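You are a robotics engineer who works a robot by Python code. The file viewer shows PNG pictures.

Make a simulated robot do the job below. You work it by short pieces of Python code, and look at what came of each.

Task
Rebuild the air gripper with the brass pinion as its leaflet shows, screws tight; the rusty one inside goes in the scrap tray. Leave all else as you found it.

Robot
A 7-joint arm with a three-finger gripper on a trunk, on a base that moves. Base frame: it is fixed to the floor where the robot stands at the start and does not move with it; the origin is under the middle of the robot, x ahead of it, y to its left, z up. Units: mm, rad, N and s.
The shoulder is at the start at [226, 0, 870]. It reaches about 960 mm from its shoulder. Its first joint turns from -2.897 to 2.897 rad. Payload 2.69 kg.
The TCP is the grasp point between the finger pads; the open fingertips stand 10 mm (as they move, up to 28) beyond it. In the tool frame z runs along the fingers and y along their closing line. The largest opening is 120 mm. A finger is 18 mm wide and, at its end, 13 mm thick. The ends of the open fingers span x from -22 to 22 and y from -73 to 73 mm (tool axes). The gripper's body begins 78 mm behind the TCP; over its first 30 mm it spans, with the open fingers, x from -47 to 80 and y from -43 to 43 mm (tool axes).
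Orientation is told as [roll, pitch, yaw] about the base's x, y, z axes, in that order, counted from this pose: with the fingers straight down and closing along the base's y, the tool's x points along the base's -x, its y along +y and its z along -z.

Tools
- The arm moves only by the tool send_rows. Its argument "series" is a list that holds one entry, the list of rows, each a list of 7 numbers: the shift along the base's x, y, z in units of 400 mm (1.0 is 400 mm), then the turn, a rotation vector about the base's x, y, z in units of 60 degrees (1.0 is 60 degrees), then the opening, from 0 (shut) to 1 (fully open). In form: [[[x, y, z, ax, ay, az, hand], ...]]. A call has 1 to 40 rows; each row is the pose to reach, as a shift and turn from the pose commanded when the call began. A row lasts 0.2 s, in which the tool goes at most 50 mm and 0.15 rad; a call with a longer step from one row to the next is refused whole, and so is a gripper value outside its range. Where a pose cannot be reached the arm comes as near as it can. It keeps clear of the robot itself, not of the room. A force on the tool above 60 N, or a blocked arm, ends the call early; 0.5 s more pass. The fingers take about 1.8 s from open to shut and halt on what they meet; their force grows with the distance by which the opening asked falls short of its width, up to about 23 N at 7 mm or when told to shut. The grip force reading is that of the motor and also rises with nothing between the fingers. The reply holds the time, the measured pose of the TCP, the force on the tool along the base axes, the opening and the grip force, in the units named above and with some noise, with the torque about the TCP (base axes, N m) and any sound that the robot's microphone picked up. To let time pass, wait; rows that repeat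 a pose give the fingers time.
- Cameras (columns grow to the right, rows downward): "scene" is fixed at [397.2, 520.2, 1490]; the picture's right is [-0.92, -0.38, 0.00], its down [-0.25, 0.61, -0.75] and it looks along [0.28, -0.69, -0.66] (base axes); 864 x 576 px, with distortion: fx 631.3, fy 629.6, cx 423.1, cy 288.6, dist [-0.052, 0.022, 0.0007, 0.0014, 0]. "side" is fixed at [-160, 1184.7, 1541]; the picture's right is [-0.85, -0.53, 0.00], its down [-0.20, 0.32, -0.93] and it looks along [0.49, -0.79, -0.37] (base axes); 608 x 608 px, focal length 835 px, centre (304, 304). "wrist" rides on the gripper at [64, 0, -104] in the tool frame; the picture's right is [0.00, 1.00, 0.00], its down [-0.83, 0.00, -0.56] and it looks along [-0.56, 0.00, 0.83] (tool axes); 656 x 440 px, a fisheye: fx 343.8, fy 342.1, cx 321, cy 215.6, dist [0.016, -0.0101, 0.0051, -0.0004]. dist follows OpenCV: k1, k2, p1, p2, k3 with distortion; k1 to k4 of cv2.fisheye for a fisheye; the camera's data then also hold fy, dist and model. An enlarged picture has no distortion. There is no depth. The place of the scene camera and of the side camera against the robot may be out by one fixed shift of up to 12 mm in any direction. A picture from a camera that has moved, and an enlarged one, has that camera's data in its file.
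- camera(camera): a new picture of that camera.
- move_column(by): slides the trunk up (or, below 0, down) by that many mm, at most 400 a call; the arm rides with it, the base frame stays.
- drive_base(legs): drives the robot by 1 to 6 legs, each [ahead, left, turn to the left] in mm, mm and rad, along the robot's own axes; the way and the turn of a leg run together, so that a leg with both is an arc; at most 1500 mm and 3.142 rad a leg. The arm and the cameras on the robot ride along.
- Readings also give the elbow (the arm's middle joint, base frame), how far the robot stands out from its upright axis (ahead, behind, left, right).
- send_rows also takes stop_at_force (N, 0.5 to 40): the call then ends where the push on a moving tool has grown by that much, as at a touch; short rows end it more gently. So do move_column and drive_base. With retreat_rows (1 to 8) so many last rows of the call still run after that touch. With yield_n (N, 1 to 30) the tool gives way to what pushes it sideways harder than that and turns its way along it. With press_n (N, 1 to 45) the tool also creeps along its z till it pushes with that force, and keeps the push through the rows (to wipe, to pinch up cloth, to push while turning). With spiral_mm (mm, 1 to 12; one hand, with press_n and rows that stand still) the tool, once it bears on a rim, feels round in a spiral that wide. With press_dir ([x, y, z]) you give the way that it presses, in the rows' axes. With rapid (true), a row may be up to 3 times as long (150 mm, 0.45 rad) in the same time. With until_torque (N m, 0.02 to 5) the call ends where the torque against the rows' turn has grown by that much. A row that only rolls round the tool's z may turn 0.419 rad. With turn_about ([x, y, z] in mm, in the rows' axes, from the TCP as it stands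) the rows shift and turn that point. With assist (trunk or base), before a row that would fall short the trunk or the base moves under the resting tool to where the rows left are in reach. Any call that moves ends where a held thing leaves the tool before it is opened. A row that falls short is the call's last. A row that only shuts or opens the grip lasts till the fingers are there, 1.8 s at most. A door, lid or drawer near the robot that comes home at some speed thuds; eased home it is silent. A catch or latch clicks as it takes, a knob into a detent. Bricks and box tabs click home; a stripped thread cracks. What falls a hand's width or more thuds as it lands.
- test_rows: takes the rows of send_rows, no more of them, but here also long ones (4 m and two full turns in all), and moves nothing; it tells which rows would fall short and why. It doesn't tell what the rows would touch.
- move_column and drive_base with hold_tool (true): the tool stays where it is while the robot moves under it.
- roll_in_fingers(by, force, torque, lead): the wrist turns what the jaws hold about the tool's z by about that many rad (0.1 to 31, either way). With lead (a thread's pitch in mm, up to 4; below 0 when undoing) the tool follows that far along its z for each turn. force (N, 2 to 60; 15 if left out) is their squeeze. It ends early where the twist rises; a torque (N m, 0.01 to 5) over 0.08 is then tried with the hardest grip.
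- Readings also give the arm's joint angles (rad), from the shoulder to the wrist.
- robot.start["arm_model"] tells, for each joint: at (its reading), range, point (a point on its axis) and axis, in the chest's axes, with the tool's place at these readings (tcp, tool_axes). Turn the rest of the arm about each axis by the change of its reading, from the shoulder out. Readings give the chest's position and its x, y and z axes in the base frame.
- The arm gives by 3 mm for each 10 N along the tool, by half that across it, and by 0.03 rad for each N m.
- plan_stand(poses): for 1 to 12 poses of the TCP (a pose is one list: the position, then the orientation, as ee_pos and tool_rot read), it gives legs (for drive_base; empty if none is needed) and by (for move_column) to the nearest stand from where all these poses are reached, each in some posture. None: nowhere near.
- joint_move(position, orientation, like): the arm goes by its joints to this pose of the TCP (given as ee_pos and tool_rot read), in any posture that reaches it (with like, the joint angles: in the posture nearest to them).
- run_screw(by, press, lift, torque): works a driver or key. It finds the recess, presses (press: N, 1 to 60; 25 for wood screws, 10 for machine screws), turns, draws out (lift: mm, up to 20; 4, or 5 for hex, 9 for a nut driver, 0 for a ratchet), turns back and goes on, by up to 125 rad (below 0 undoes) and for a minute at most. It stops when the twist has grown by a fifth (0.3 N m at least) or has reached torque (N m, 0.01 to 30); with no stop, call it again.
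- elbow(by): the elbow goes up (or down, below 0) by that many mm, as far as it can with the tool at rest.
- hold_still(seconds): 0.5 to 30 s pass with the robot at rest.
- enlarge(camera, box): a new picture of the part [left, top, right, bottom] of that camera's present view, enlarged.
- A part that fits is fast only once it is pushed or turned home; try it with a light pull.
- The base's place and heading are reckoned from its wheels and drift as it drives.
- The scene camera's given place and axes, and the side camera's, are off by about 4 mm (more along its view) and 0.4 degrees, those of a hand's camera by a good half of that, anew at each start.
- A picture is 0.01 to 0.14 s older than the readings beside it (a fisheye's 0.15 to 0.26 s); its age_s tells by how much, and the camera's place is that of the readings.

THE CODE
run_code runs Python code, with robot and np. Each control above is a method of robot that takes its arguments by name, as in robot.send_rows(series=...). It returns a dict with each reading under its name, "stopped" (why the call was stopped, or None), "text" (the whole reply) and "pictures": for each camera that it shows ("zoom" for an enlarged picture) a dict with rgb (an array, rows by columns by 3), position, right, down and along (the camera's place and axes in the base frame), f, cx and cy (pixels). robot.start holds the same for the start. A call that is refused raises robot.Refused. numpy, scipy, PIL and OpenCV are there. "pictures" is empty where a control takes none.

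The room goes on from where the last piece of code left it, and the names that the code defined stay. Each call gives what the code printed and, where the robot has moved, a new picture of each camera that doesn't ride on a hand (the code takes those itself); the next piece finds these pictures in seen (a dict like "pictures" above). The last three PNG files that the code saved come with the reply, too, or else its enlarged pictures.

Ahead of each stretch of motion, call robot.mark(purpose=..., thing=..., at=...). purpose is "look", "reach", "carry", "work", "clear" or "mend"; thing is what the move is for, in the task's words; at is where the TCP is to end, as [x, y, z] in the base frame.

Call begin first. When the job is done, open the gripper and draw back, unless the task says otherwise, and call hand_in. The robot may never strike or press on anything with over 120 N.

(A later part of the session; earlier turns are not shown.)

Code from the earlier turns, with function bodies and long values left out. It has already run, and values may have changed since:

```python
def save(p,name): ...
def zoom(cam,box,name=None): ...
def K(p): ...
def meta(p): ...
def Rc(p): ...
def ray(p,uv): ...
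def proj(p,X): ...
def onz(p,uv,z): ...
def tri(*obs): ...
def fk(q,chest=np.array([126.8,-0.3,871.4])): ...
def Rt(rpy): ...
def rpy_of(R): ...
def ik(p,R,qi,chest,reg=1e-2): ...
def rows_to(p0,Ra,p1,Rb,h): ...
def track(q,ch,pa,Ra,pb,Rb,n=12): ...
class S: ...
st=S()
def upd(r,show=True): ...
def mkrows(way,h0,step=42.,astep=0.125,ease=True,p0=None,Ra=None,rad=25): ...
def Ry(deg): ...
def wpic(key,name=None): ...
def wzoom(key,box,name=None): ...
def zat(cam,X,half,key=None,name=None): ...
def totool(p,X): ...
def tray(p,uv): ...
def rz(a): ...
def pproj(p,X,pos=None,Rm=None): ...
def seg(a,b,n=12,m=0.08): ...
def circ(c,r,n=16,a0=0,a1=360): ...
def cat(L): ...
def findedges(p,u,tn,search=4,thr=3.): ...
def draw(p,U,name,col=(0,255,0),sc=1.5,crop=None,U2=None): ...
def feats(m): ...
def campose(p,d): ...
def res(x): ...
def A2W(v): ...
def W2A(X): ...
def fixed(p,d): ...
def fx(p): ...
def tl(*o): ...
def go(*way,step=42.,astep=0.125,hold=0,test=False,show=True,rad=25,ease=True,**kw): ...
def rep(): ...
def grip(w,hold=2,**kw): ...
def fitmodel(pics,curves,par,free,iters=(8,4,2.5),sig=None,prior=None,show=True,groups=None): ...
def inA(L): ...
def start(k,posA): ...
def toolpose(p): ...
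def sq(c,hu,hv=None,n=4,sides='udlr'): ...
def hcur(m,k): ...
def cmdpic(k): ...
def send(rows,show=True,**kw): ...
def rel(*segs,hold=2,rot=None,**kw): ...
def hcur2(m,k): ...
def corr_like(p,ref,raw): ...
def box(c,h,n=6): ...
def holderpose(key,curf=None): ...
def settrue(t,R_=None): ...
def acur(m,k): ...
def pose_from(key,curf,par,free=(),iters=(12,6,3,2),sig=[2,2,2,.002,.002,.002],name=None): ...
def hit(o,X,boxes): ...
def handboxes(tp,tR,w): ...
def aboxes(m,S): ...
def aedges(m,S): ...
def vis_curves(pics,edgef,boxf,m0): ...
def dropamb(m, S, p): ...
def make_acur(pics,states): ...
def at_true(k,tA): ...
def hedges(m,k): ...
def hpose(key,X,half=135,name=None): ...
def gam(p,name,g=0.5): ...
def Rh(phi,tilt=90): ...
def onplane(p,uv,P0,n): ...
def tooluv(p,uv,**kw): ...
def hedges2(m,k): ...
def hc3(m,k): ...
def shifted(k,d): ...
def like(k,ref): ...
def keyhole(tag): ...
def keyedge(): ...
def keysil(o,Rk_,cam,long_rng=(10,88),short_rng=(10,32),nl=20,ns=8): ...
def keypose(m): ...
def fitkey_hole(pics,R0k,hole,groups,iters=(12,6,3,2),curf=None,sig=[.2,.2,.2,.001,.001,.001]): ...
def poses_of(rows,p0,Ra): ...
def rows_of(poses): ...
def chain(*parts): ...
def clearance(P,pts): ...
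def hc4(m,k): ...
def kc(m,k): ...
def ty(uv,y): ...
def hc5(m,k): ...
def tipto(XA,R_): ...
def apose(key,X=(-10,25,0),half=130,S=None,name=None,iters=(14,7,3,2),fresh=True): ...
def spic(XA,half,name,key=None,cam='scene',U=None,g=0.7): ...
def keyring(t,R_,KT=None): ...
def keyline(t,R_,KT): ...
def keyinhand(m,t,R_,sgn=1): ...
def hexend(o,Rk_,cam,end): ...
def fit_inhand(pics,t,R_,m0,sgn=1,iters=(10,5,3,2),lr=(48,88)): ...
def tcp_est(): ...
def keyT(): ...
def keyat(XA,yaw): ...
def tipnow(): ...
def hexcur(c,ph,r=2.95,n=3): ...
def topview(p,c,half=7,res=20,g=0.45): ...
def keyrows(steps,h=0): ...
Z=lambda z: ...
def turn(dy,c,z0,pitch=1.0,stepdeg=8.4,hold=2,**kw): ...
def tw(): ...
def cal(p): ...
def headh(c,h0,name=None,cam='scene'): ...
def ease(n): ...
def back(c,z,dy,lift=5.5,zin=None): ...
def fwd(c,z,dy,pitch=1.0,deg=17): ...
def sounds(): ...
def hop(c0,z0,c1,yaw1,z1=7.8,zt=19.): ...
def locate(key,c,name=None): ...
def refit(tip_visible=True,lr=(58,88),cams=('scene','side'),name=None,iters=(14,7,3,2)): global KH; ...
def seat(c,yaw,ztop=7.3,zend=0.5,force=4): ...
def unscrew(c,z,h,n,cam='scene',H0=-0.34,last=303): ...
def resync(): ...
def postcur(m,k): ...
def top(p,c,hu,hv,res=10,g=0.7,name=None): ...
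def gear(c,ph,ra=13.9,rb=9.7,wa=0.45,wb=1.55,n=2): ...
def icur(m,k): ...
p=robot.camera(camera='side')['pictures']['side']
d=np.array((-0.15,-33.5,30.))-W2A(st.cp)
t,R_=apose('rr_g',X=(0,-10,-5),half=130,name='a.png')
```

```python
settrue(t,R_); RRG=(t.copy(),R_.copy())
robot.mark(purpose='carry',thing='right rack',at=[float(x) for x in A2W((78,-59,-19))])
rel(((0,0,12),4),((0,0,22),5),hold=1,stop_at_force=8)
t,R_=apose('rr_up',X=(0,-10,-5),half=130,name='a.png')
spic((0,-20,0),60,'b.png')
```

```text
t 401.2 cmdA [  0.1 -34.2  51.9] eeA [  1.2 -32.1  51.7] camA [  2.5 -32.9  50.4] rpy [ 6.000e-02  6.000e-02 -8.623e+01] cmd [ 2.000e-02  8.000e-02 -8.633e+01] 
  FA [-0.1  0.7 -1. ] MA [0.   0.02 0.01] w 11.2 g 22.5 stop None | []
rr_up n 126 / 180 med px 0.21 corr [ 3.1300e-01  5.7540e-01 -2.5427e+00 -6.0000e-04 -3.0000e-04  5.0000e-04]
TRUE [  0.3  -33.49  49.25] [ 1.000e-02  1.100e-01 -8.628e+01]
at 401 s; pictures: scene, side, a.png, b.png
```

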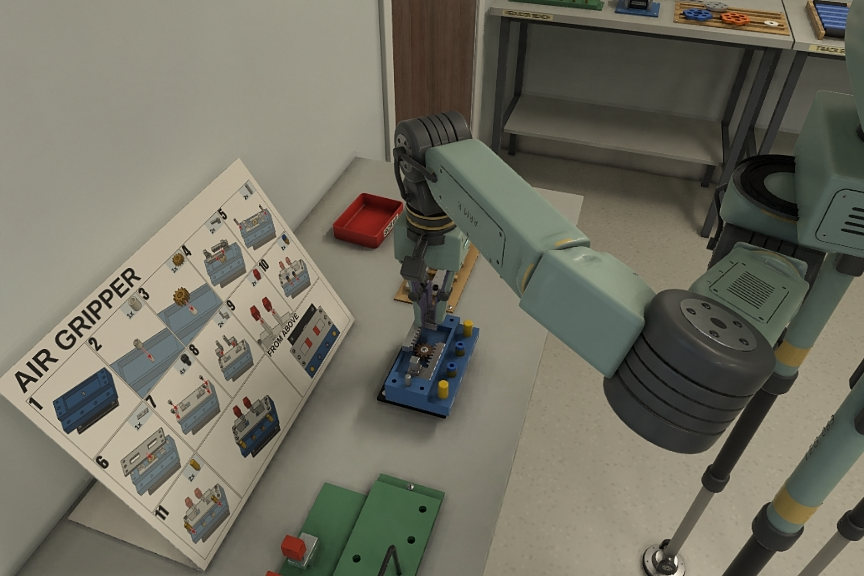

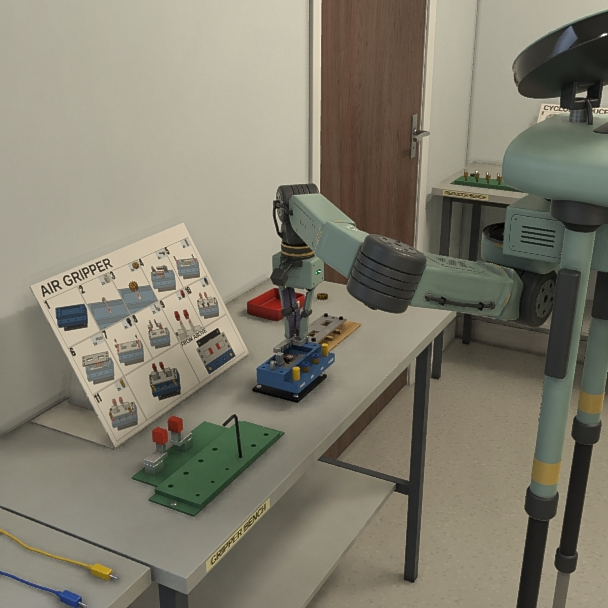

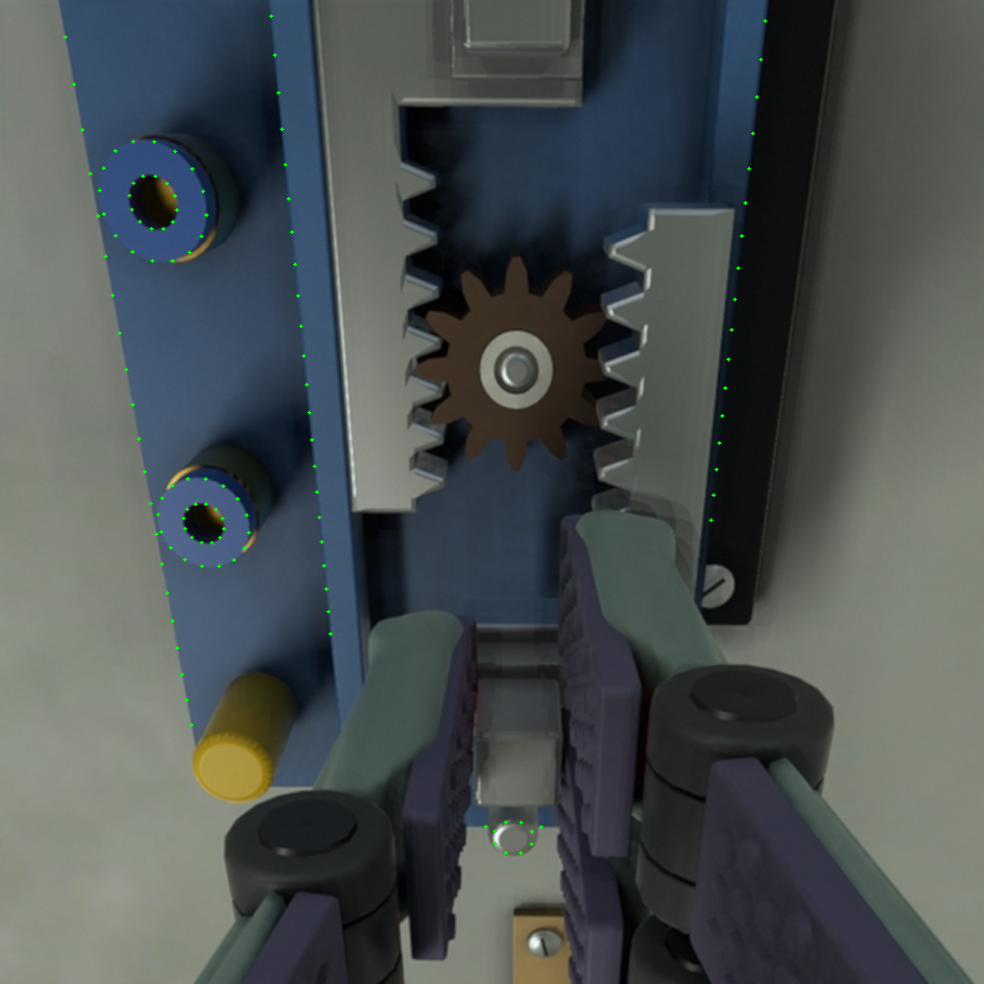

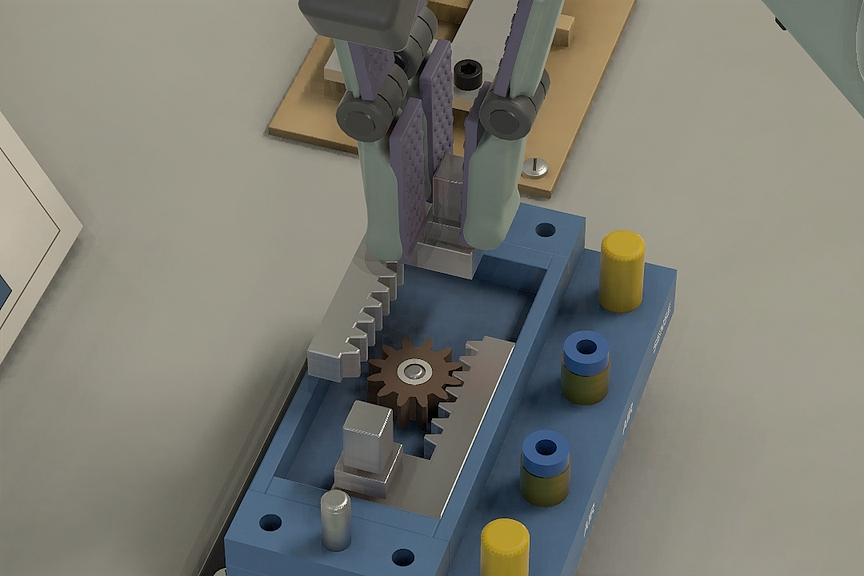

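```python
Y=Ry(273.6)
go((A2W((12,-37,58)),Y,0),(A2W((70,-57,56)),Y,0),(A2W((78,-59,30)),Y,0),(A2W((78,-59,-11)),Y,0),step=25,rad=12,hold=1)
spic((78,-40,-55),70,'b.png')
p=wpic('rr_b','a.png')
```

```text
t 403.2 cmdA [ 78. -59. -11.] eeA [ 78.5 -56.4 -12. ] camA [ 78.3 -58.1 -13. ] rpy [  0.     0.   -86.23] cmd [  0.   -0.  -86.4] 
  FA [-0.4 -0.1 -1.7] MA [-0.01 -0.01 -0.03] w 11.2 g 23.1 stop None | []
at 403 s; pictures: scene, side, b.png, a.png
```

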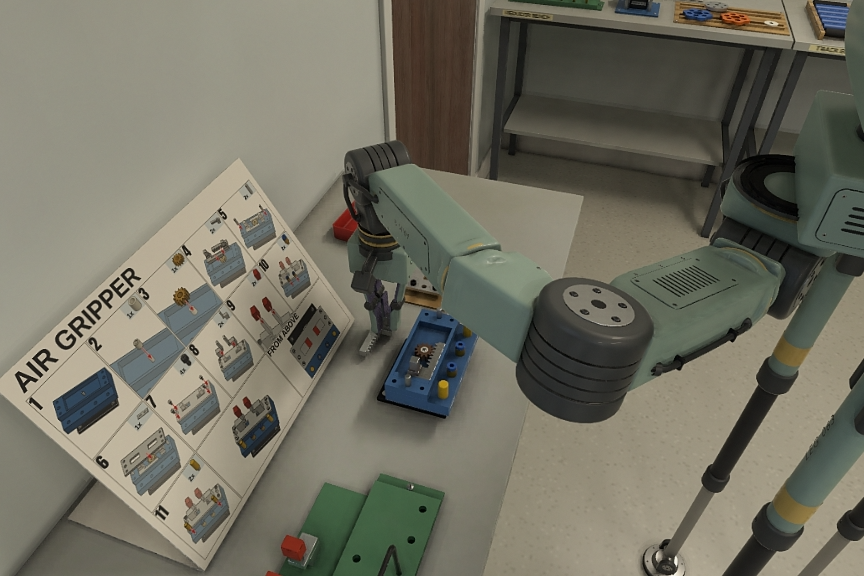

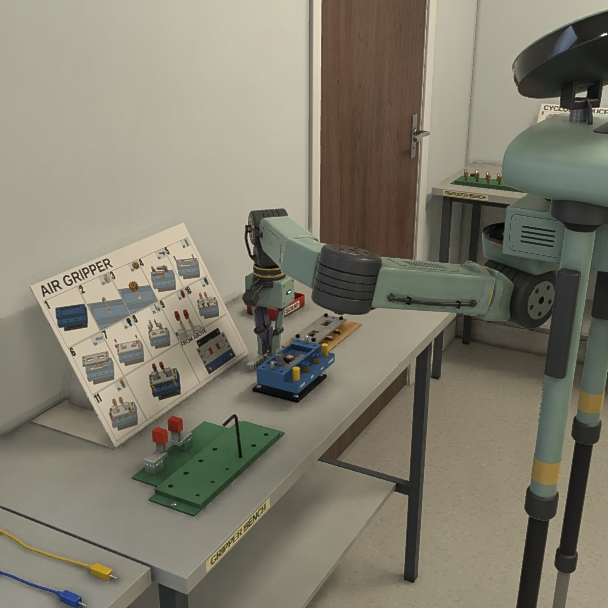

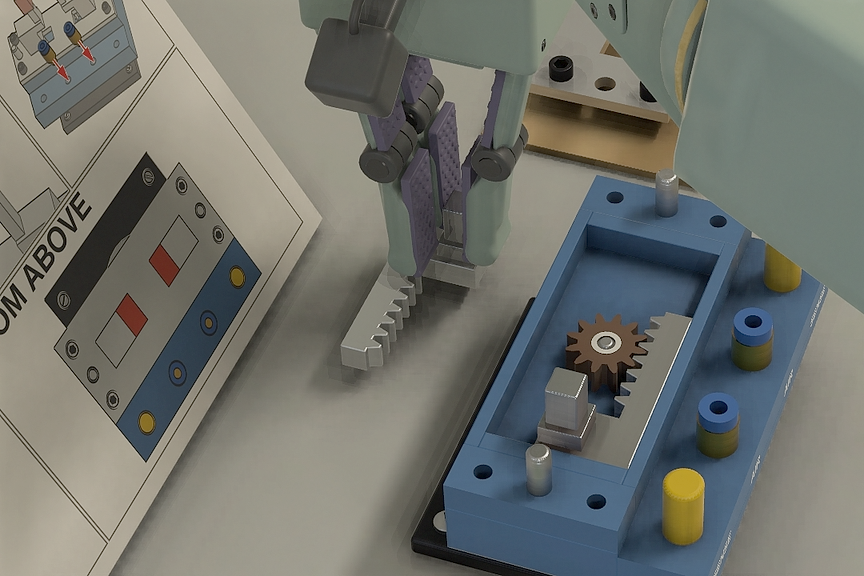

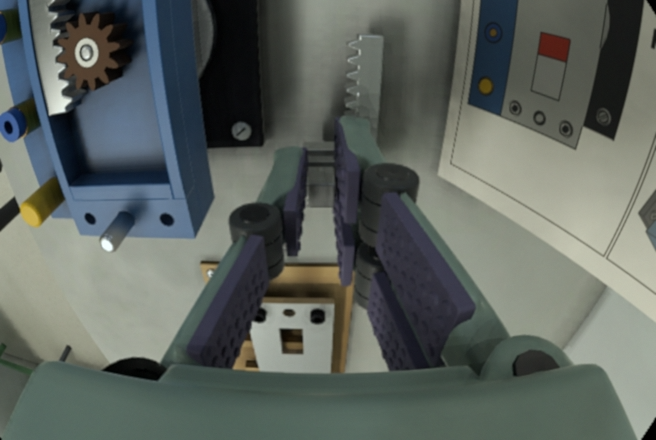

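```python
r=rel(((0,0,-4),2),((0,0,-14),1.2),hold=1,stop_at_force=2.5)
t,R_=apose('rr_park',X=(30,-30,-20),half=200,name='a.png')
```

```text
t 405.6 cmdA [ 78.7 -56.4 -20.9] eeA [ 78.7 -56.5 -20.6] camA [ 78.7 -56.4 -21.3] rpy [ 6.000e-02  6.000e-02 -8.623e+01] cmd [ 6.000e-02  6.000e-02 -8.623e+01] 
  FA [-0.5  0.2  0.4] MA [ 0.04 -0.01 -0.01] w 11.2 g 22.6 stop stopped in row 9: the force on the tool changed by as much as was asked; the commanded pose now lies on the row's line, as far along as the tool got | ["stopped in row 9: the force on the tool changed by as much as was asked; the commanded pose now lies on the row's line, as far along as the tool got"]
rr_park n 80 / 165 med px 0.14 corr [ 3.4800e-02 -1.5002e+00  9.2350e-01  1.4000e-03 -3.6000e-03  6.0000e-04]
TRUE [ 78.27 -58.14 -19.9 ] [-1.000e-01 -5.000e-02 -8.628e+01]
at 406 s; pictures: scene, side, a.png
```

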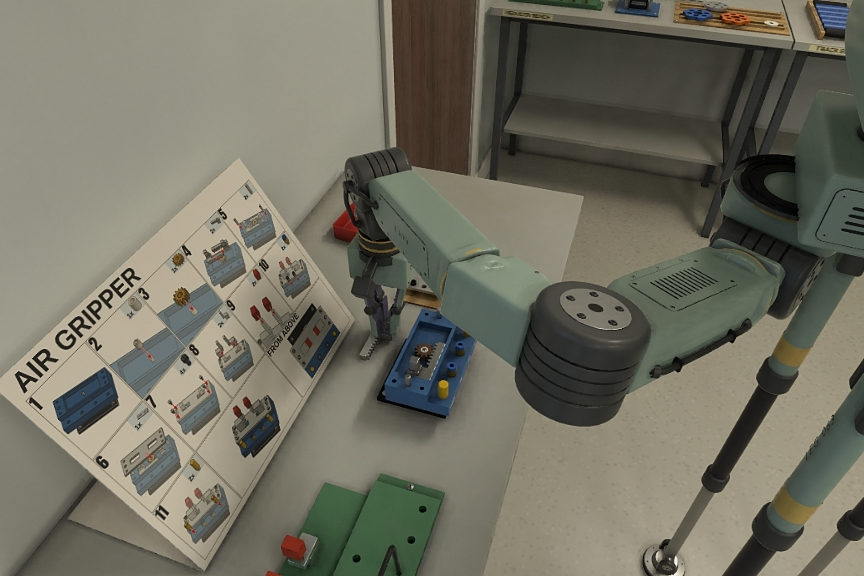

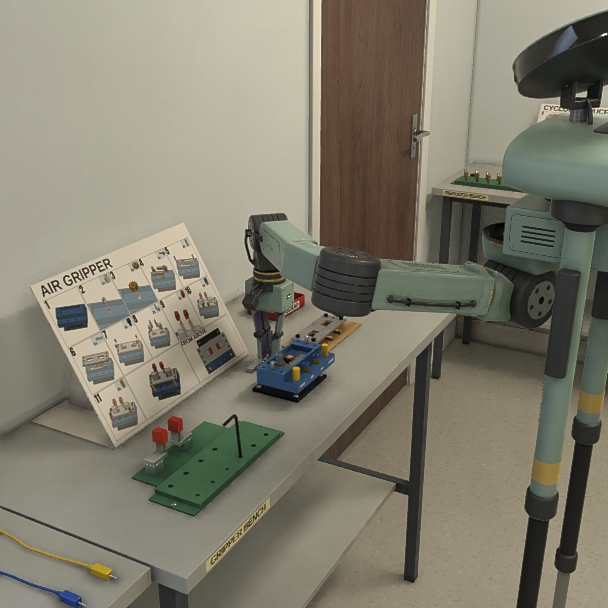

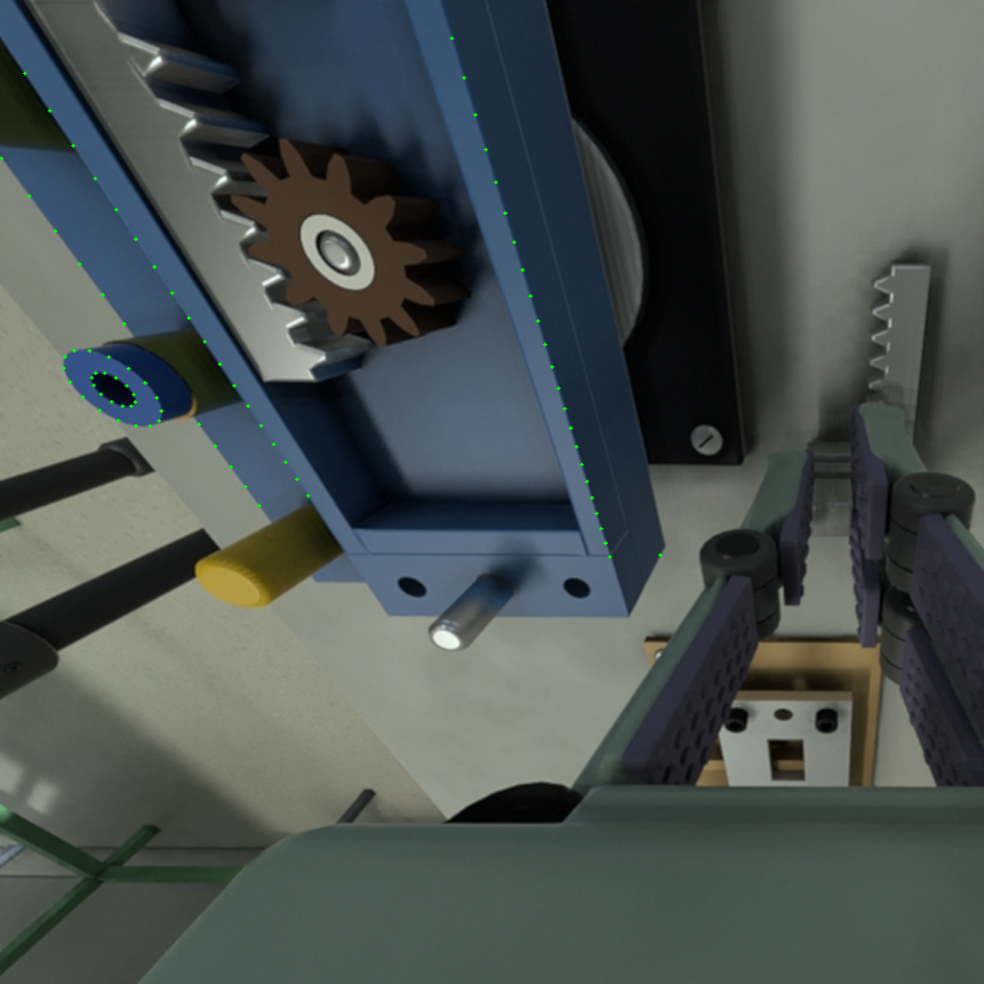

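```python
settrue(t,R_); RRP=(t.copy(),R_.copy())
robot.mark(purpose='clear',thing='right rack',at=[float(x) for x in A2W((78,-58,25))])
grip(26,hold=0)
robot.mark(purpose='reach',thing='left rack',at=[float(x) for x in A2W((-0.15,33.8,30))])
go((A2W((78.3,-58.1,15)),Ry(273.6),26),(A2W((72,-50,55)),Ry(250),26),(A2W((36,-8,66)),Ry(175),26),(A2W((-0.15,33.8,62)),Ry(98),26),(A2W((-0.15,33.8,53)),Ry(93.6),26),step=30,astep=0.145,rad=12,hold=2)
t,R_=apose('lr0',X=(0,10,-5),half=130,name='a.png')
spic((30,-10,-20),80,'b.png')
```

```text
t 406.4 cmdA [ 78.3 -58.1 -19.9] eeA [ 78.7 -56.5 -20.7] camA [ 78.7 -56.4 -21.3] rpy [ 6.000e-02  6.000e-02 -8.623e+01] cmd [-1.000e-01 -5.000e-02 -8.628e+01] 
  FA [-0.1 -0.2 -0.2] MA [ 0.04 -0.    0.01] w 25.6 g 0.0 stop None | []
t 411.8 cmdA [-0.2 33.8 53. ] eeA [ 1.9 36.3 52.1] camA [ 2.7 35.7 49.7] rpy [ 0.23  0.   93.39] cmd [ 0.   0.  93.6] 
  FA [ 0.1 -0.2 -0.3] MA [-0.02  0.04 -0.01] w 25.6 g 0.0 stop None | []
lr0 n 119 / 177 med px 0.11 corr [-0.3256  1.1304  0.0367 -0.0014  0.0032 -0.002 ]
TRUE [-0.19 34.88 53.  ] [7.000e-02 4.000e-02 9.346e+01]
at 412 s; pictures: scene, side, a.png, b.png
```

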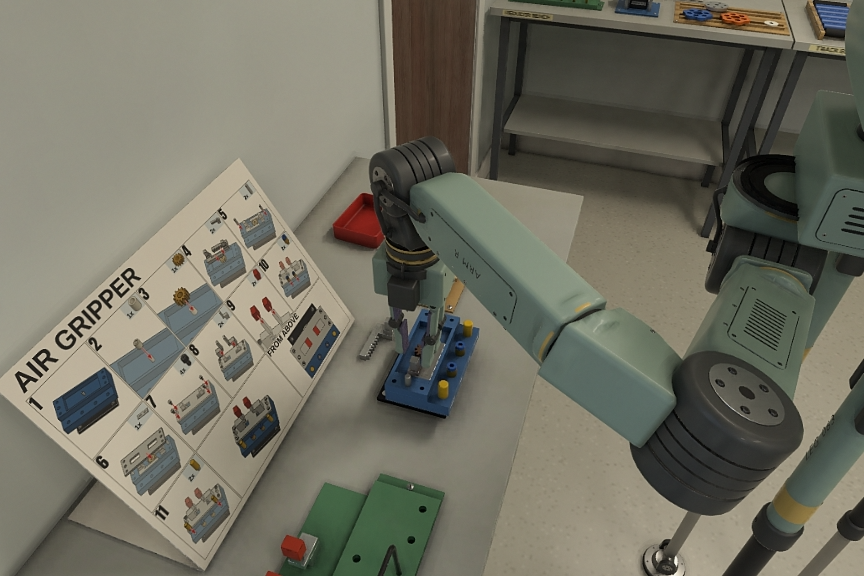

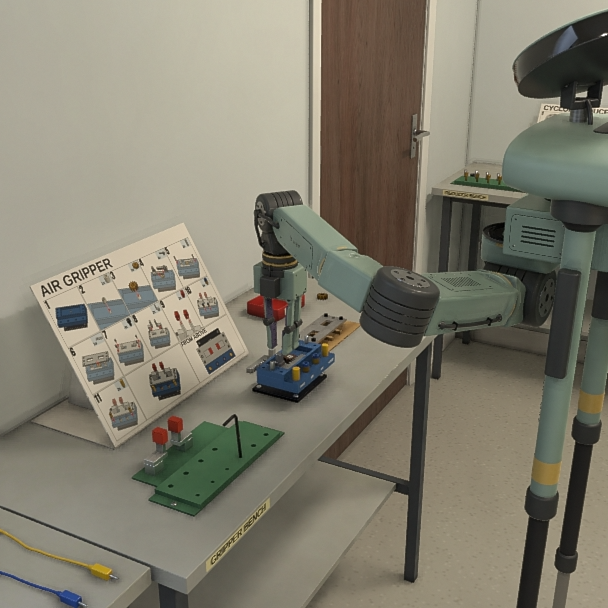

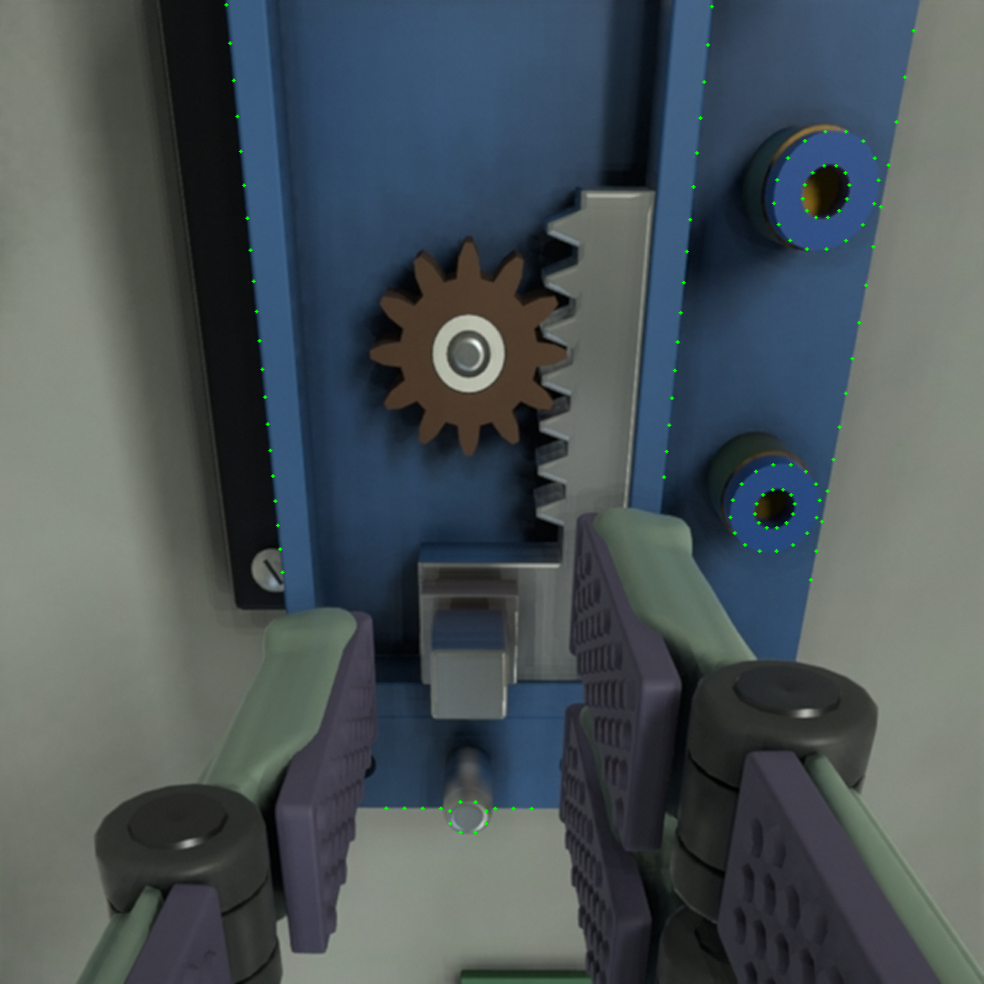

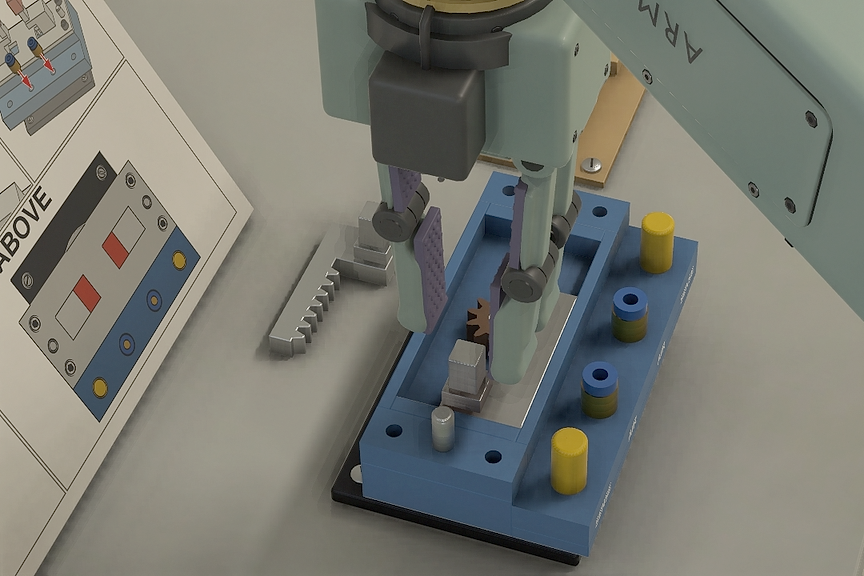

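```python
settrue(t,R_)
d=np.array((-0.15,34.1,29.9))-W2A(st.cp)
rel((d*0.6,7),(d,5),hold=1,rot=(0,0,0.14),stop_at_force=5)
grip(0,hold=2)
t,R_=apose('lr_g',X=(0,10,-5),half=130,name='a.png')
settrue(t,R_); LRG=(t.copy(),R_.copy())
if 10<st.w<12.5:
    robot.mark(purpose='carry',thing='left rack',at=[float(x) for x in A2W((88,64,-20))])
    rel(((0,0,12),4),((0,0,22),5),hold=1,stop_at_force=8)
    t,R_=apose('lr_up',X=(0,10,-5),half=130,name='b.png')
```

```text
t 413.2 cmdA [-0.2 34.1 29.9] eeA [ 1.1 34.5 28.8] camA [ 2.4 34.3 27.6] rpy [ 0.23  0.   93.45] cmd [7.00e-02 4.00e-02 9.36e+01] 
  FA [-0.3  0.6 -0.4] MA [0.   0.01 0.01] w 25.6 g 0.1 stop None | []
t 414.6 cmdA [-0.2 34.1 29.9] eeA [ 1.1 34.5 28.6] camA [ 2.4 34.3 27.4] rpy [ 0.23  0.   93.45] cmd [7.00e-02 4.00e-02 9.36e+01] 
  FA [ 0.1 -0.2  0. ] MA [ 0.02 -0.02 -0.04] w 11.4 g 22.8 stop None | []
lr_g n 106 / 163 med px 0.13 corr [-1.004e-01 -3.462e-01 -5.264e-01 -0.000e+00  8.000e-04 -5.000e-04]
TRUE [-0.07 33.71 29.34] [1.400e-01 3.000e-02 9.341e+01]
t 416.0 cmdA [-0.1 33.7 51.3] eeA [ 0.8 34.7 51.3] camA [ 0.9 35.6 49.7] rpy [ 0.23  0.   93.45] cmd [1.400e-01 3.000e-02 9.341e+01] 
  FA [-0.2 -0.4 -2. ] MA [ 0.02 -0.02  0.  ] w 11.4 g 22.8 stop None | []
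lr_up n 118 / 176 med px 0.13 corr [-5.0200e-02  1.4560e-01 -2.6309e+00 -6.0000e-04  1.7000e-03 -1.0000e-03]
TRUE [ 0.18 33.84 48.69] [9.000e-02 1.000e-02 9.341e+01]
at 416 s; pictures: scene, side, a.png, b.png
```

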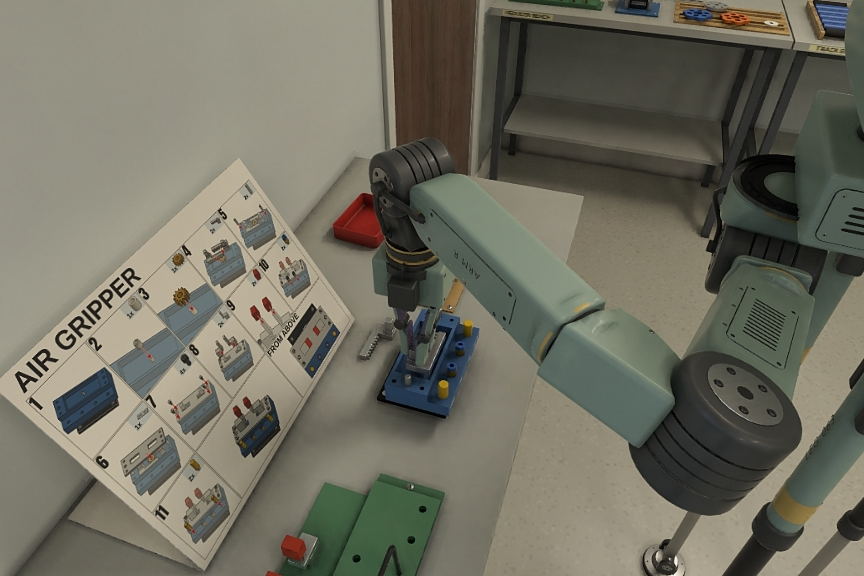

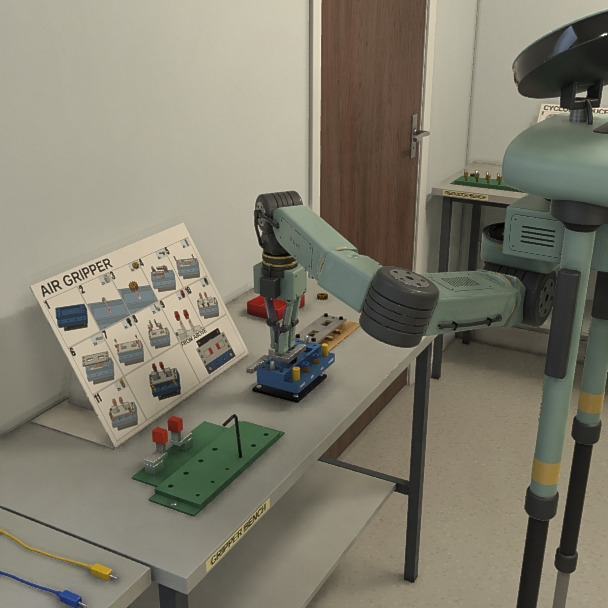

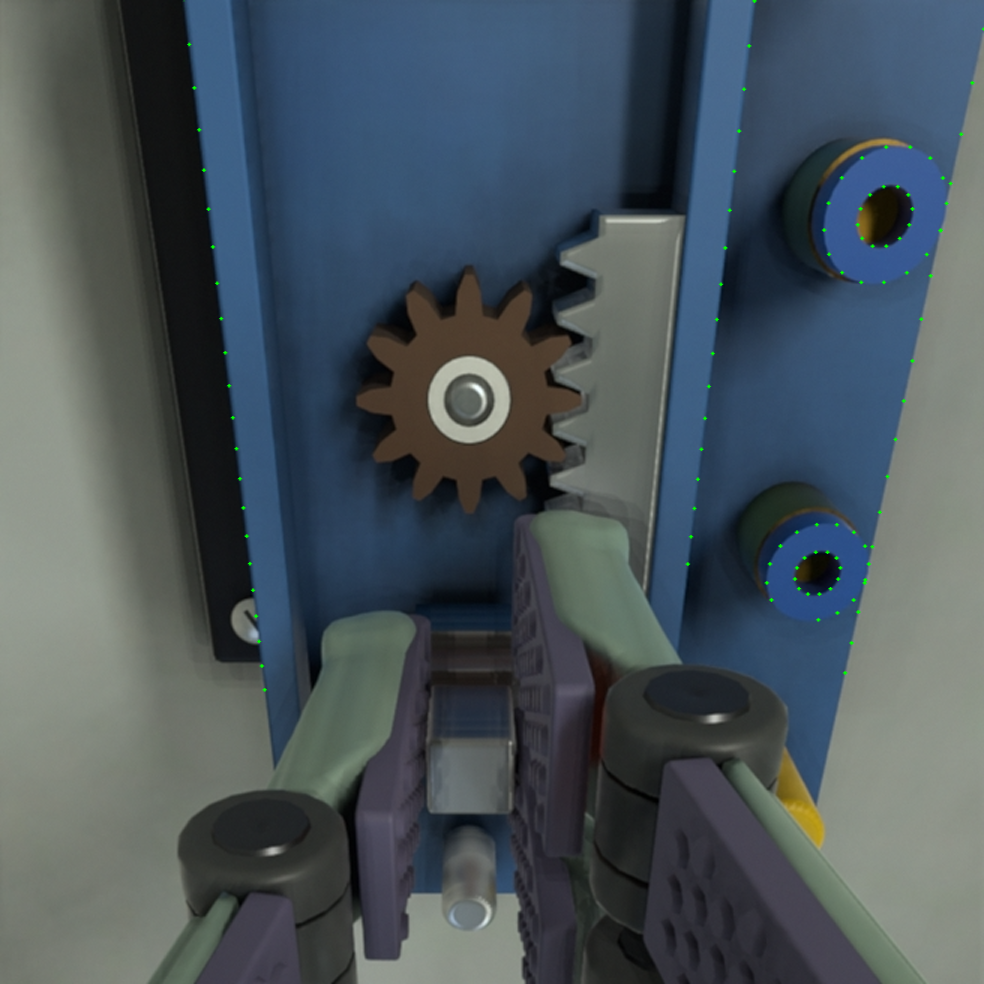

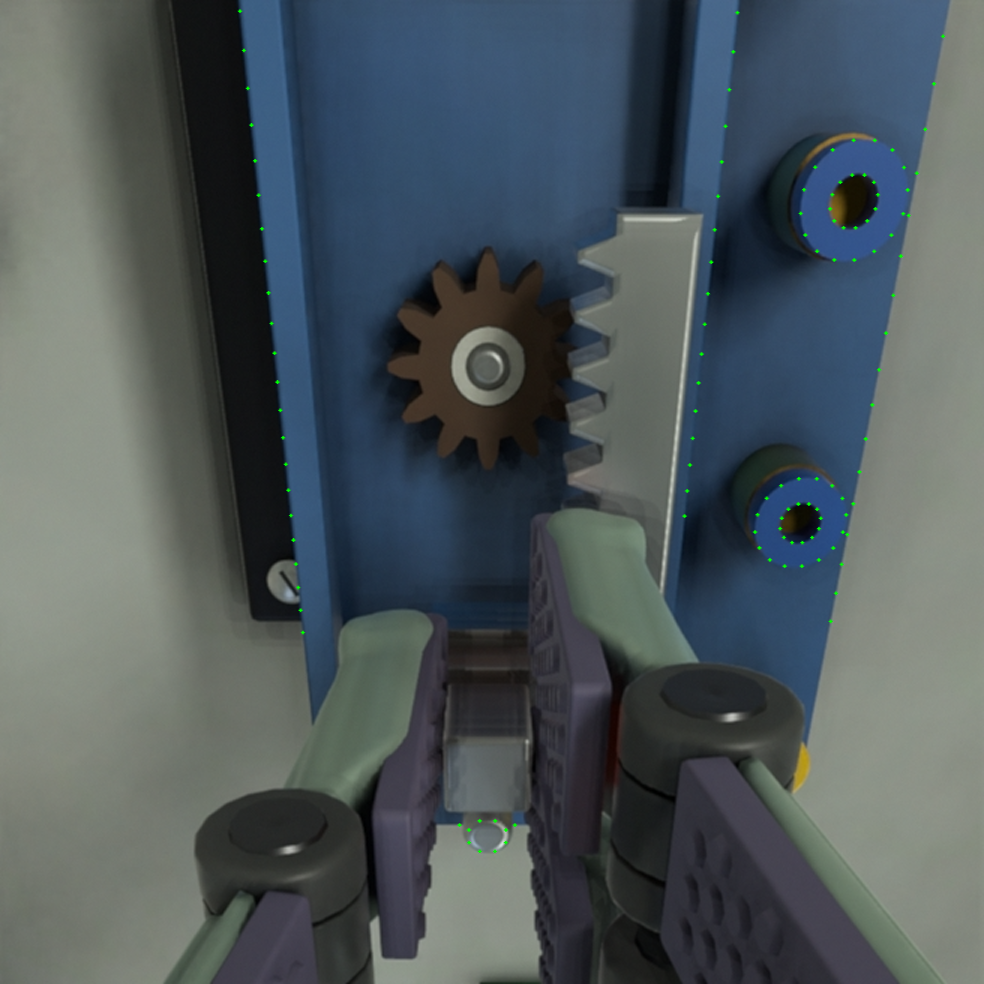

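```python
Y=Ry(93.6)
go((A2W((10,34,61)),Y,0),(A2W((45,40,62)),Y,0),(A2W((84,62,50)),Y,0),(A2W((88,64,25)),Y,0),(A2W((88,64,-14)),Y,0),step=25,rad=12,hold=0)
r=rel(((0,0,-2),2),((0,0,-11),1.2),hold=1,stop_at_force=2.5)
t,R_=apose('lr_park',X=(30,30,-20),half=200,name='a.png')
spic((60,10,-40),80,'b.png')
```

```text
t 418.2 cmdA [ 88.  64. -14.] eeA [ 88.7  65.1 -14.7] camA [ 90.2  64.4 -16. ] rpy [-0.23 -0.23 94.02] cmd [ 0.   0.  93.6] 
  FA [ 0.3 -0.3 -1.5] MA [-0.02  0.    0.  ] w 11.4 g 22.9 stop None | []
t 420.2 cmdA [ 89.5  64.9 -20.6] eeA [ 89.2  64.7 -19.7] camA [ 89.8  65.1 -21.5] rpy [-0.34 -0.23 94.02] cmd [-0.34 -0.23 94.02] 
  FA [0.6 0.9 0.4] MA [-0.03  0.    0.04] w 11.4 g 23.2 stop stopped in row 8: the force on the tool changed by as much as was asked; the commanded pose now lies on the row's line, as far along as the tool got | ["stopped in row 8: the force on the tool changed by as much as was asked; the commanded pose now lies on the row's line, as far along as the tool got"]
lr_park n 90 / 163 med px 0.19 corr [-1.2796e+00 -1.0507e+00 -1.3960e-01 -1.0000e-03 -3.3000e-03 -2.3000e-03]
TRUE [ 87.84  63.8  -20.82] [-0.15 -0.17 94.  ]
at 420 s; pictures: scene, side, a.png, b.png
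```

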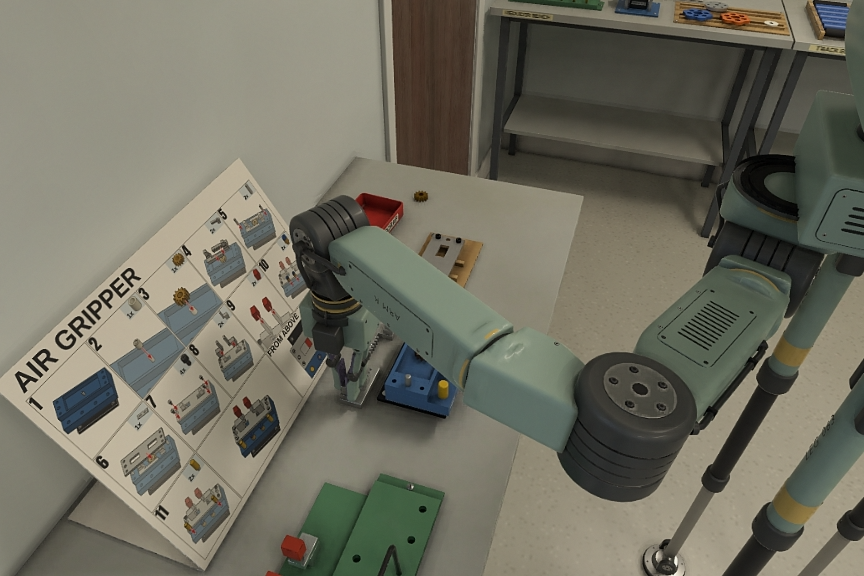

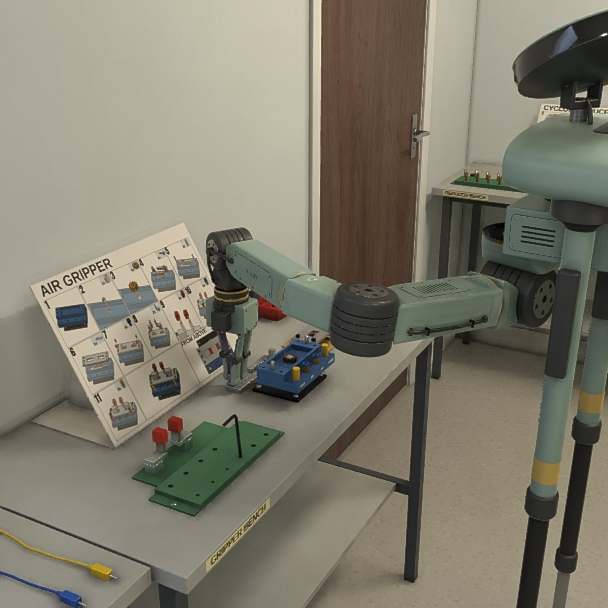

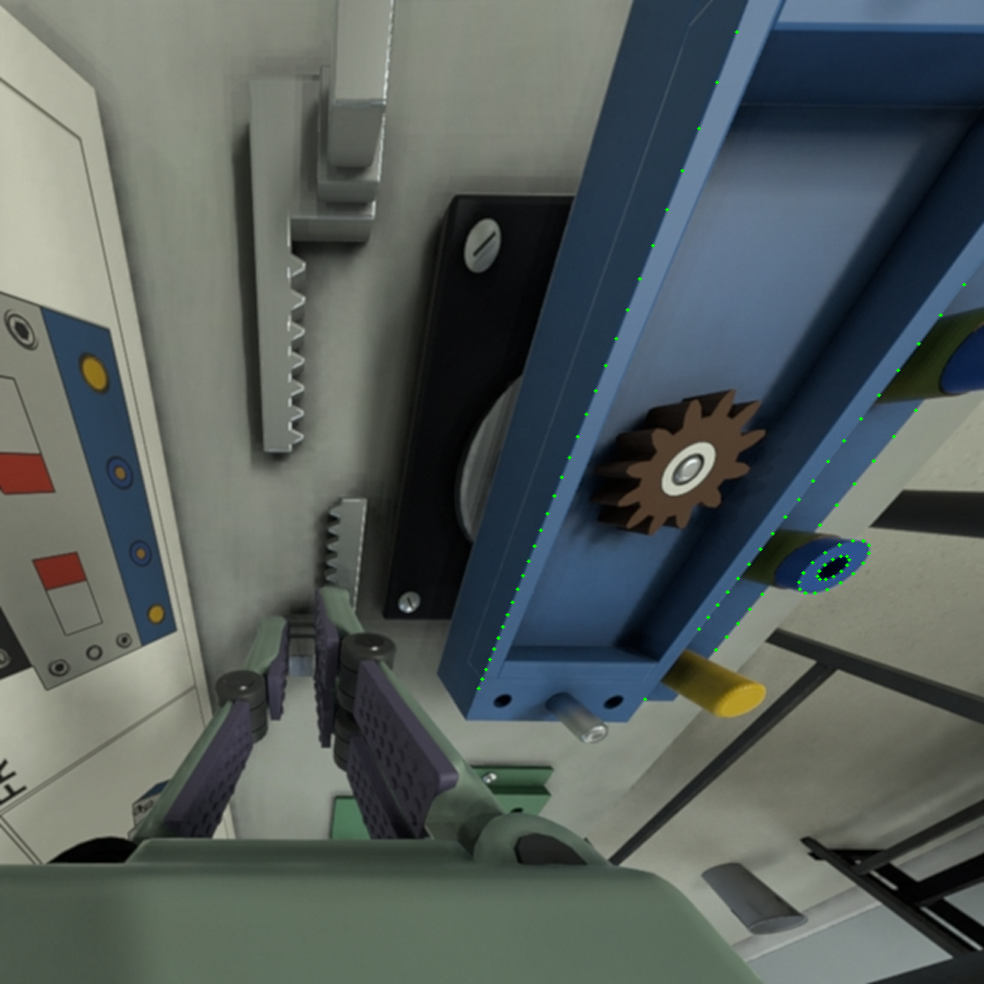

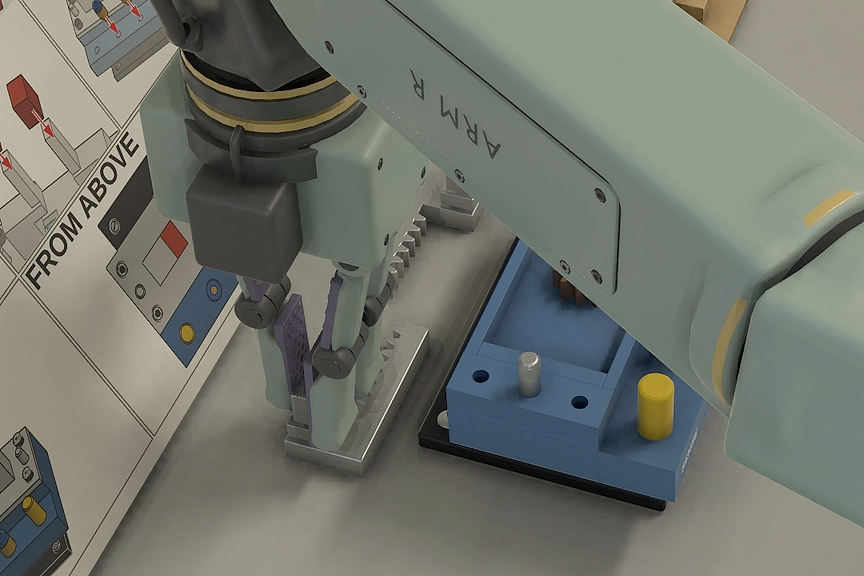

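```python
settrue(t,R_); LRP=(t.copy(),R_.copy())
robot.mark(purpose='clear',thing='left rack',at=[float(x) for x in A2W((88,64,20))])
grip(26,hold=0)
robot.mark(purpose='reach',thing='rusty pinion',at=[float(x) for x in A2W((0,-0.8,14.3))])
go((A2W((87.8,63.8,15)),Ry(94),30),(A2W((78,56,52)),Ry(80),40),(A2W((8,4,58)),Ry(10),40),(A2W((0,-0.8,50)),Ry(3.6),40),(A2W((0,-0.8,33)),Ry(3.6),40),step=28,astep=0.14,rad=12,hold=2)
t,R_=apose('pi0',X=(-15,0,-5),half=170,name='a.png')
spic((10,0,-10),70,'b.png')
```

```text
t 421.0 cmdA [ 87.8  63.8 -20.8] eeA [ 89.2  64.8 -19.7] camA [ 89.8  65.1 -21.5] rpy [-0.34 -0.23 94.02] cmd [-0.15 -0.17 94.  ] 
  FA [-0.1  0.2  0.2] MA [ 0.02 -0.02 -0.03] w 25.4 g 0.1 stop None | []
t 424.7 cmdA [-0.  -0.8 33. ] eeA [ 1.2  0.4 32.9] camA [ 2.  -0.6 32.3] rpy [0.11 0.4  3.38] cmd [0.  0.  3.6] 
  FA [-0.1  0.  -0.2] MA [-0.02  0.02  0.  ] w 39.7 g 0.1 stop None | []
pi0 n 174 / 179 med px 0.14 corr [-2.800e-03 -1.381e+00  1.871e-01  1.200e-03 -3.000e-04  3.000e-03]
TRUE [-0.09 -2.32 33.19] [0.06 0.4  3.34]
at 425 s; pictures: scene, side, a.png, b.png
```

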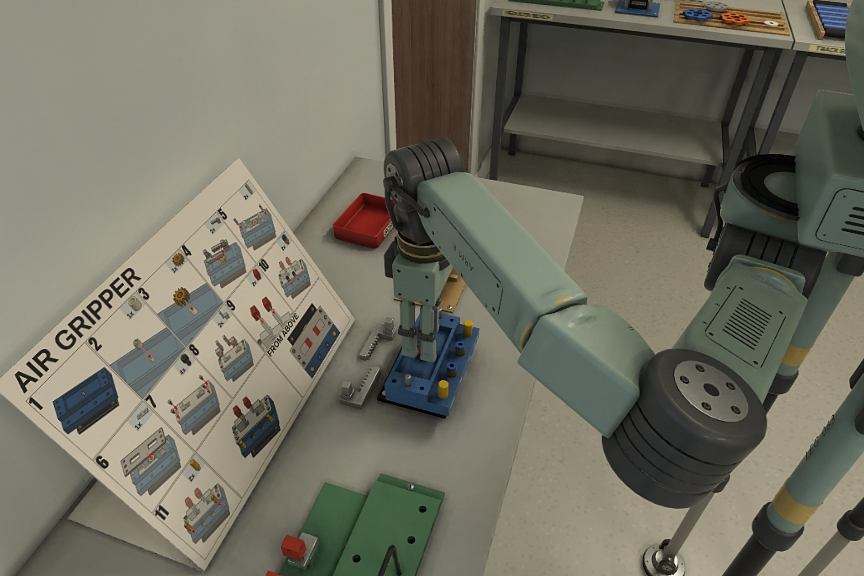

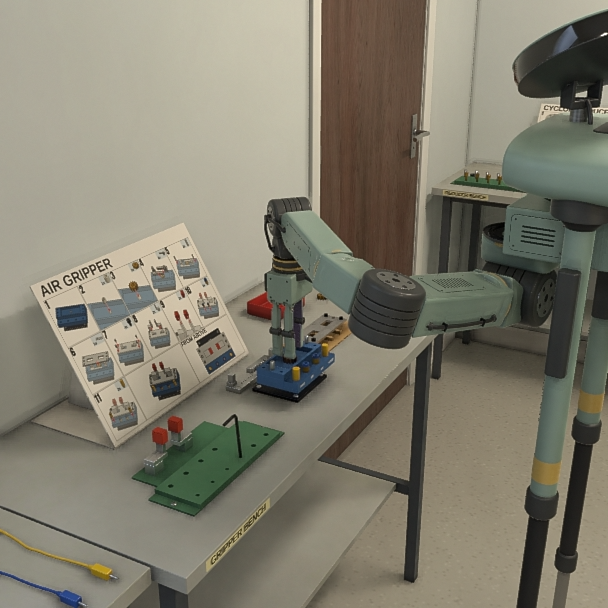

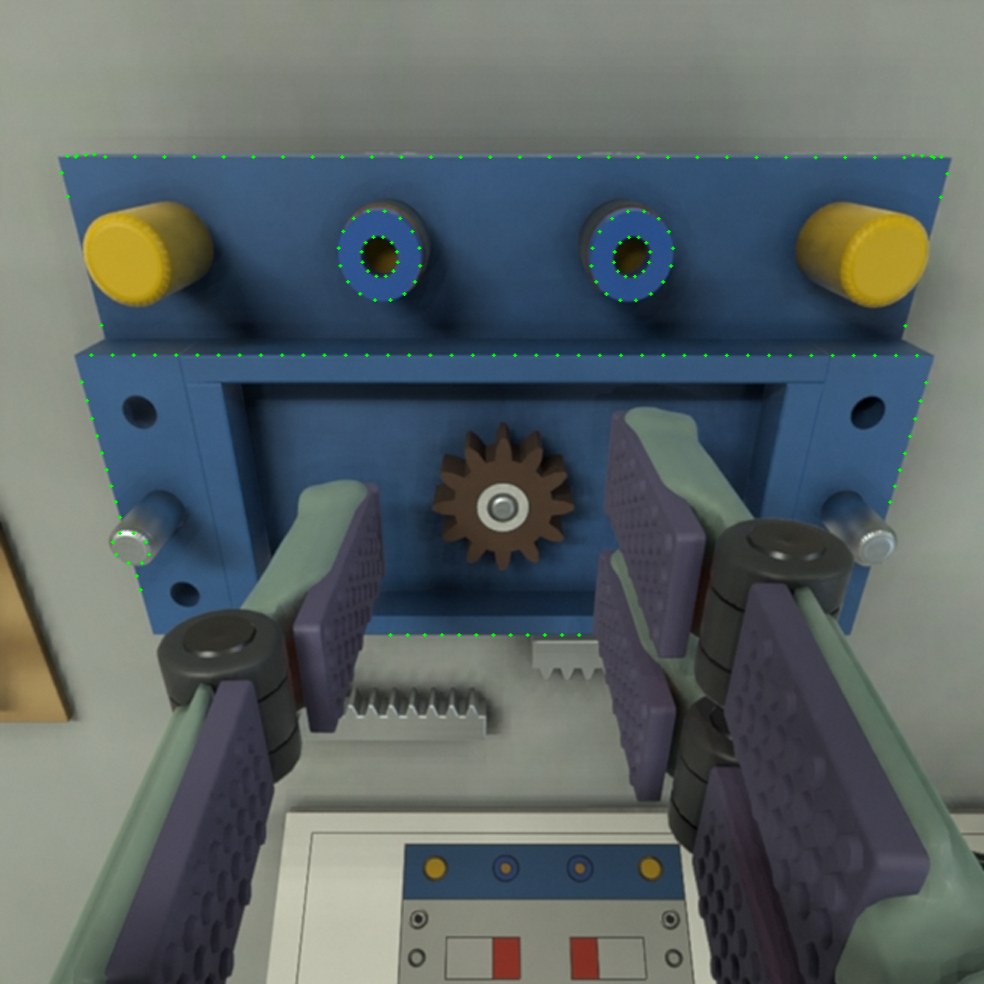

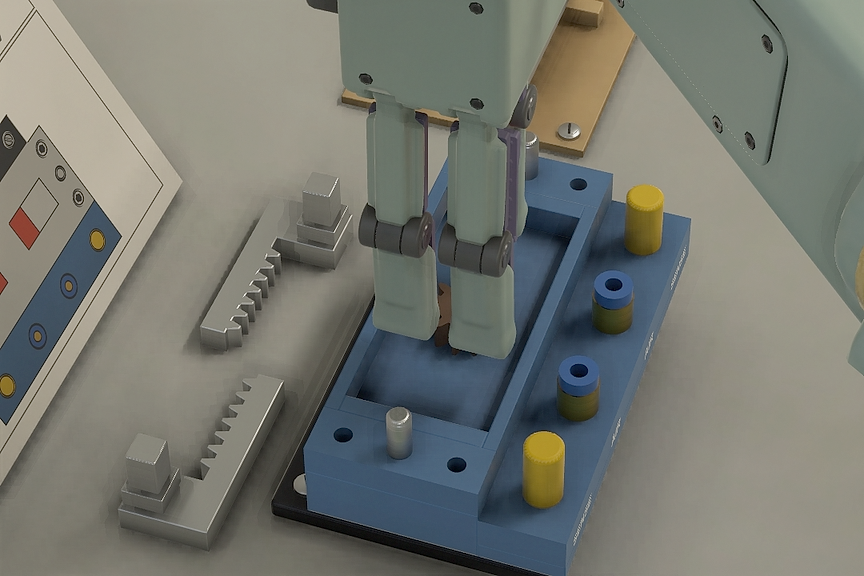

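```python
settrue(t,R_)
d=np.array((0.05,-0.8,14.6))-W2A(st.cp)
r=rel(((d[0],d[1],-6),4),(d,3),hold=2,rot=(0,-0.35,0.26),stop_at_force=4)
t,R_=apose('pi1',X=(-15,0,-5),half=180,name='a.png')
spic((0,0,-10),50,'b.png')
```

```text
t 426.7 cmdA [ 0.  -0.8 14.6] eeA [ 2.1  0.5 13.5] camA [ 2.3  1.9 13.4] rpy [-0.17 -0.4   3.55] cmd [0.06 0.05 3.6 ] 
  FA [ 0.2 -0.4 -0.1] MA [-0.   -0.03 -0.03] w 39.7 g 0.1 stop None | []
pi1 n 160 / 170 med px 0.17 corr [ 8.0290e-01  1.4202e+00 -1.2310e-01  2.8000e-03 -2.3000e-03 -1.2000e-03]
TRUE [ 0.71  0.27 14.33] [-0.27 -0.27  3.44]
at 427 s; pictures: scene, side, a.png, b.png
```

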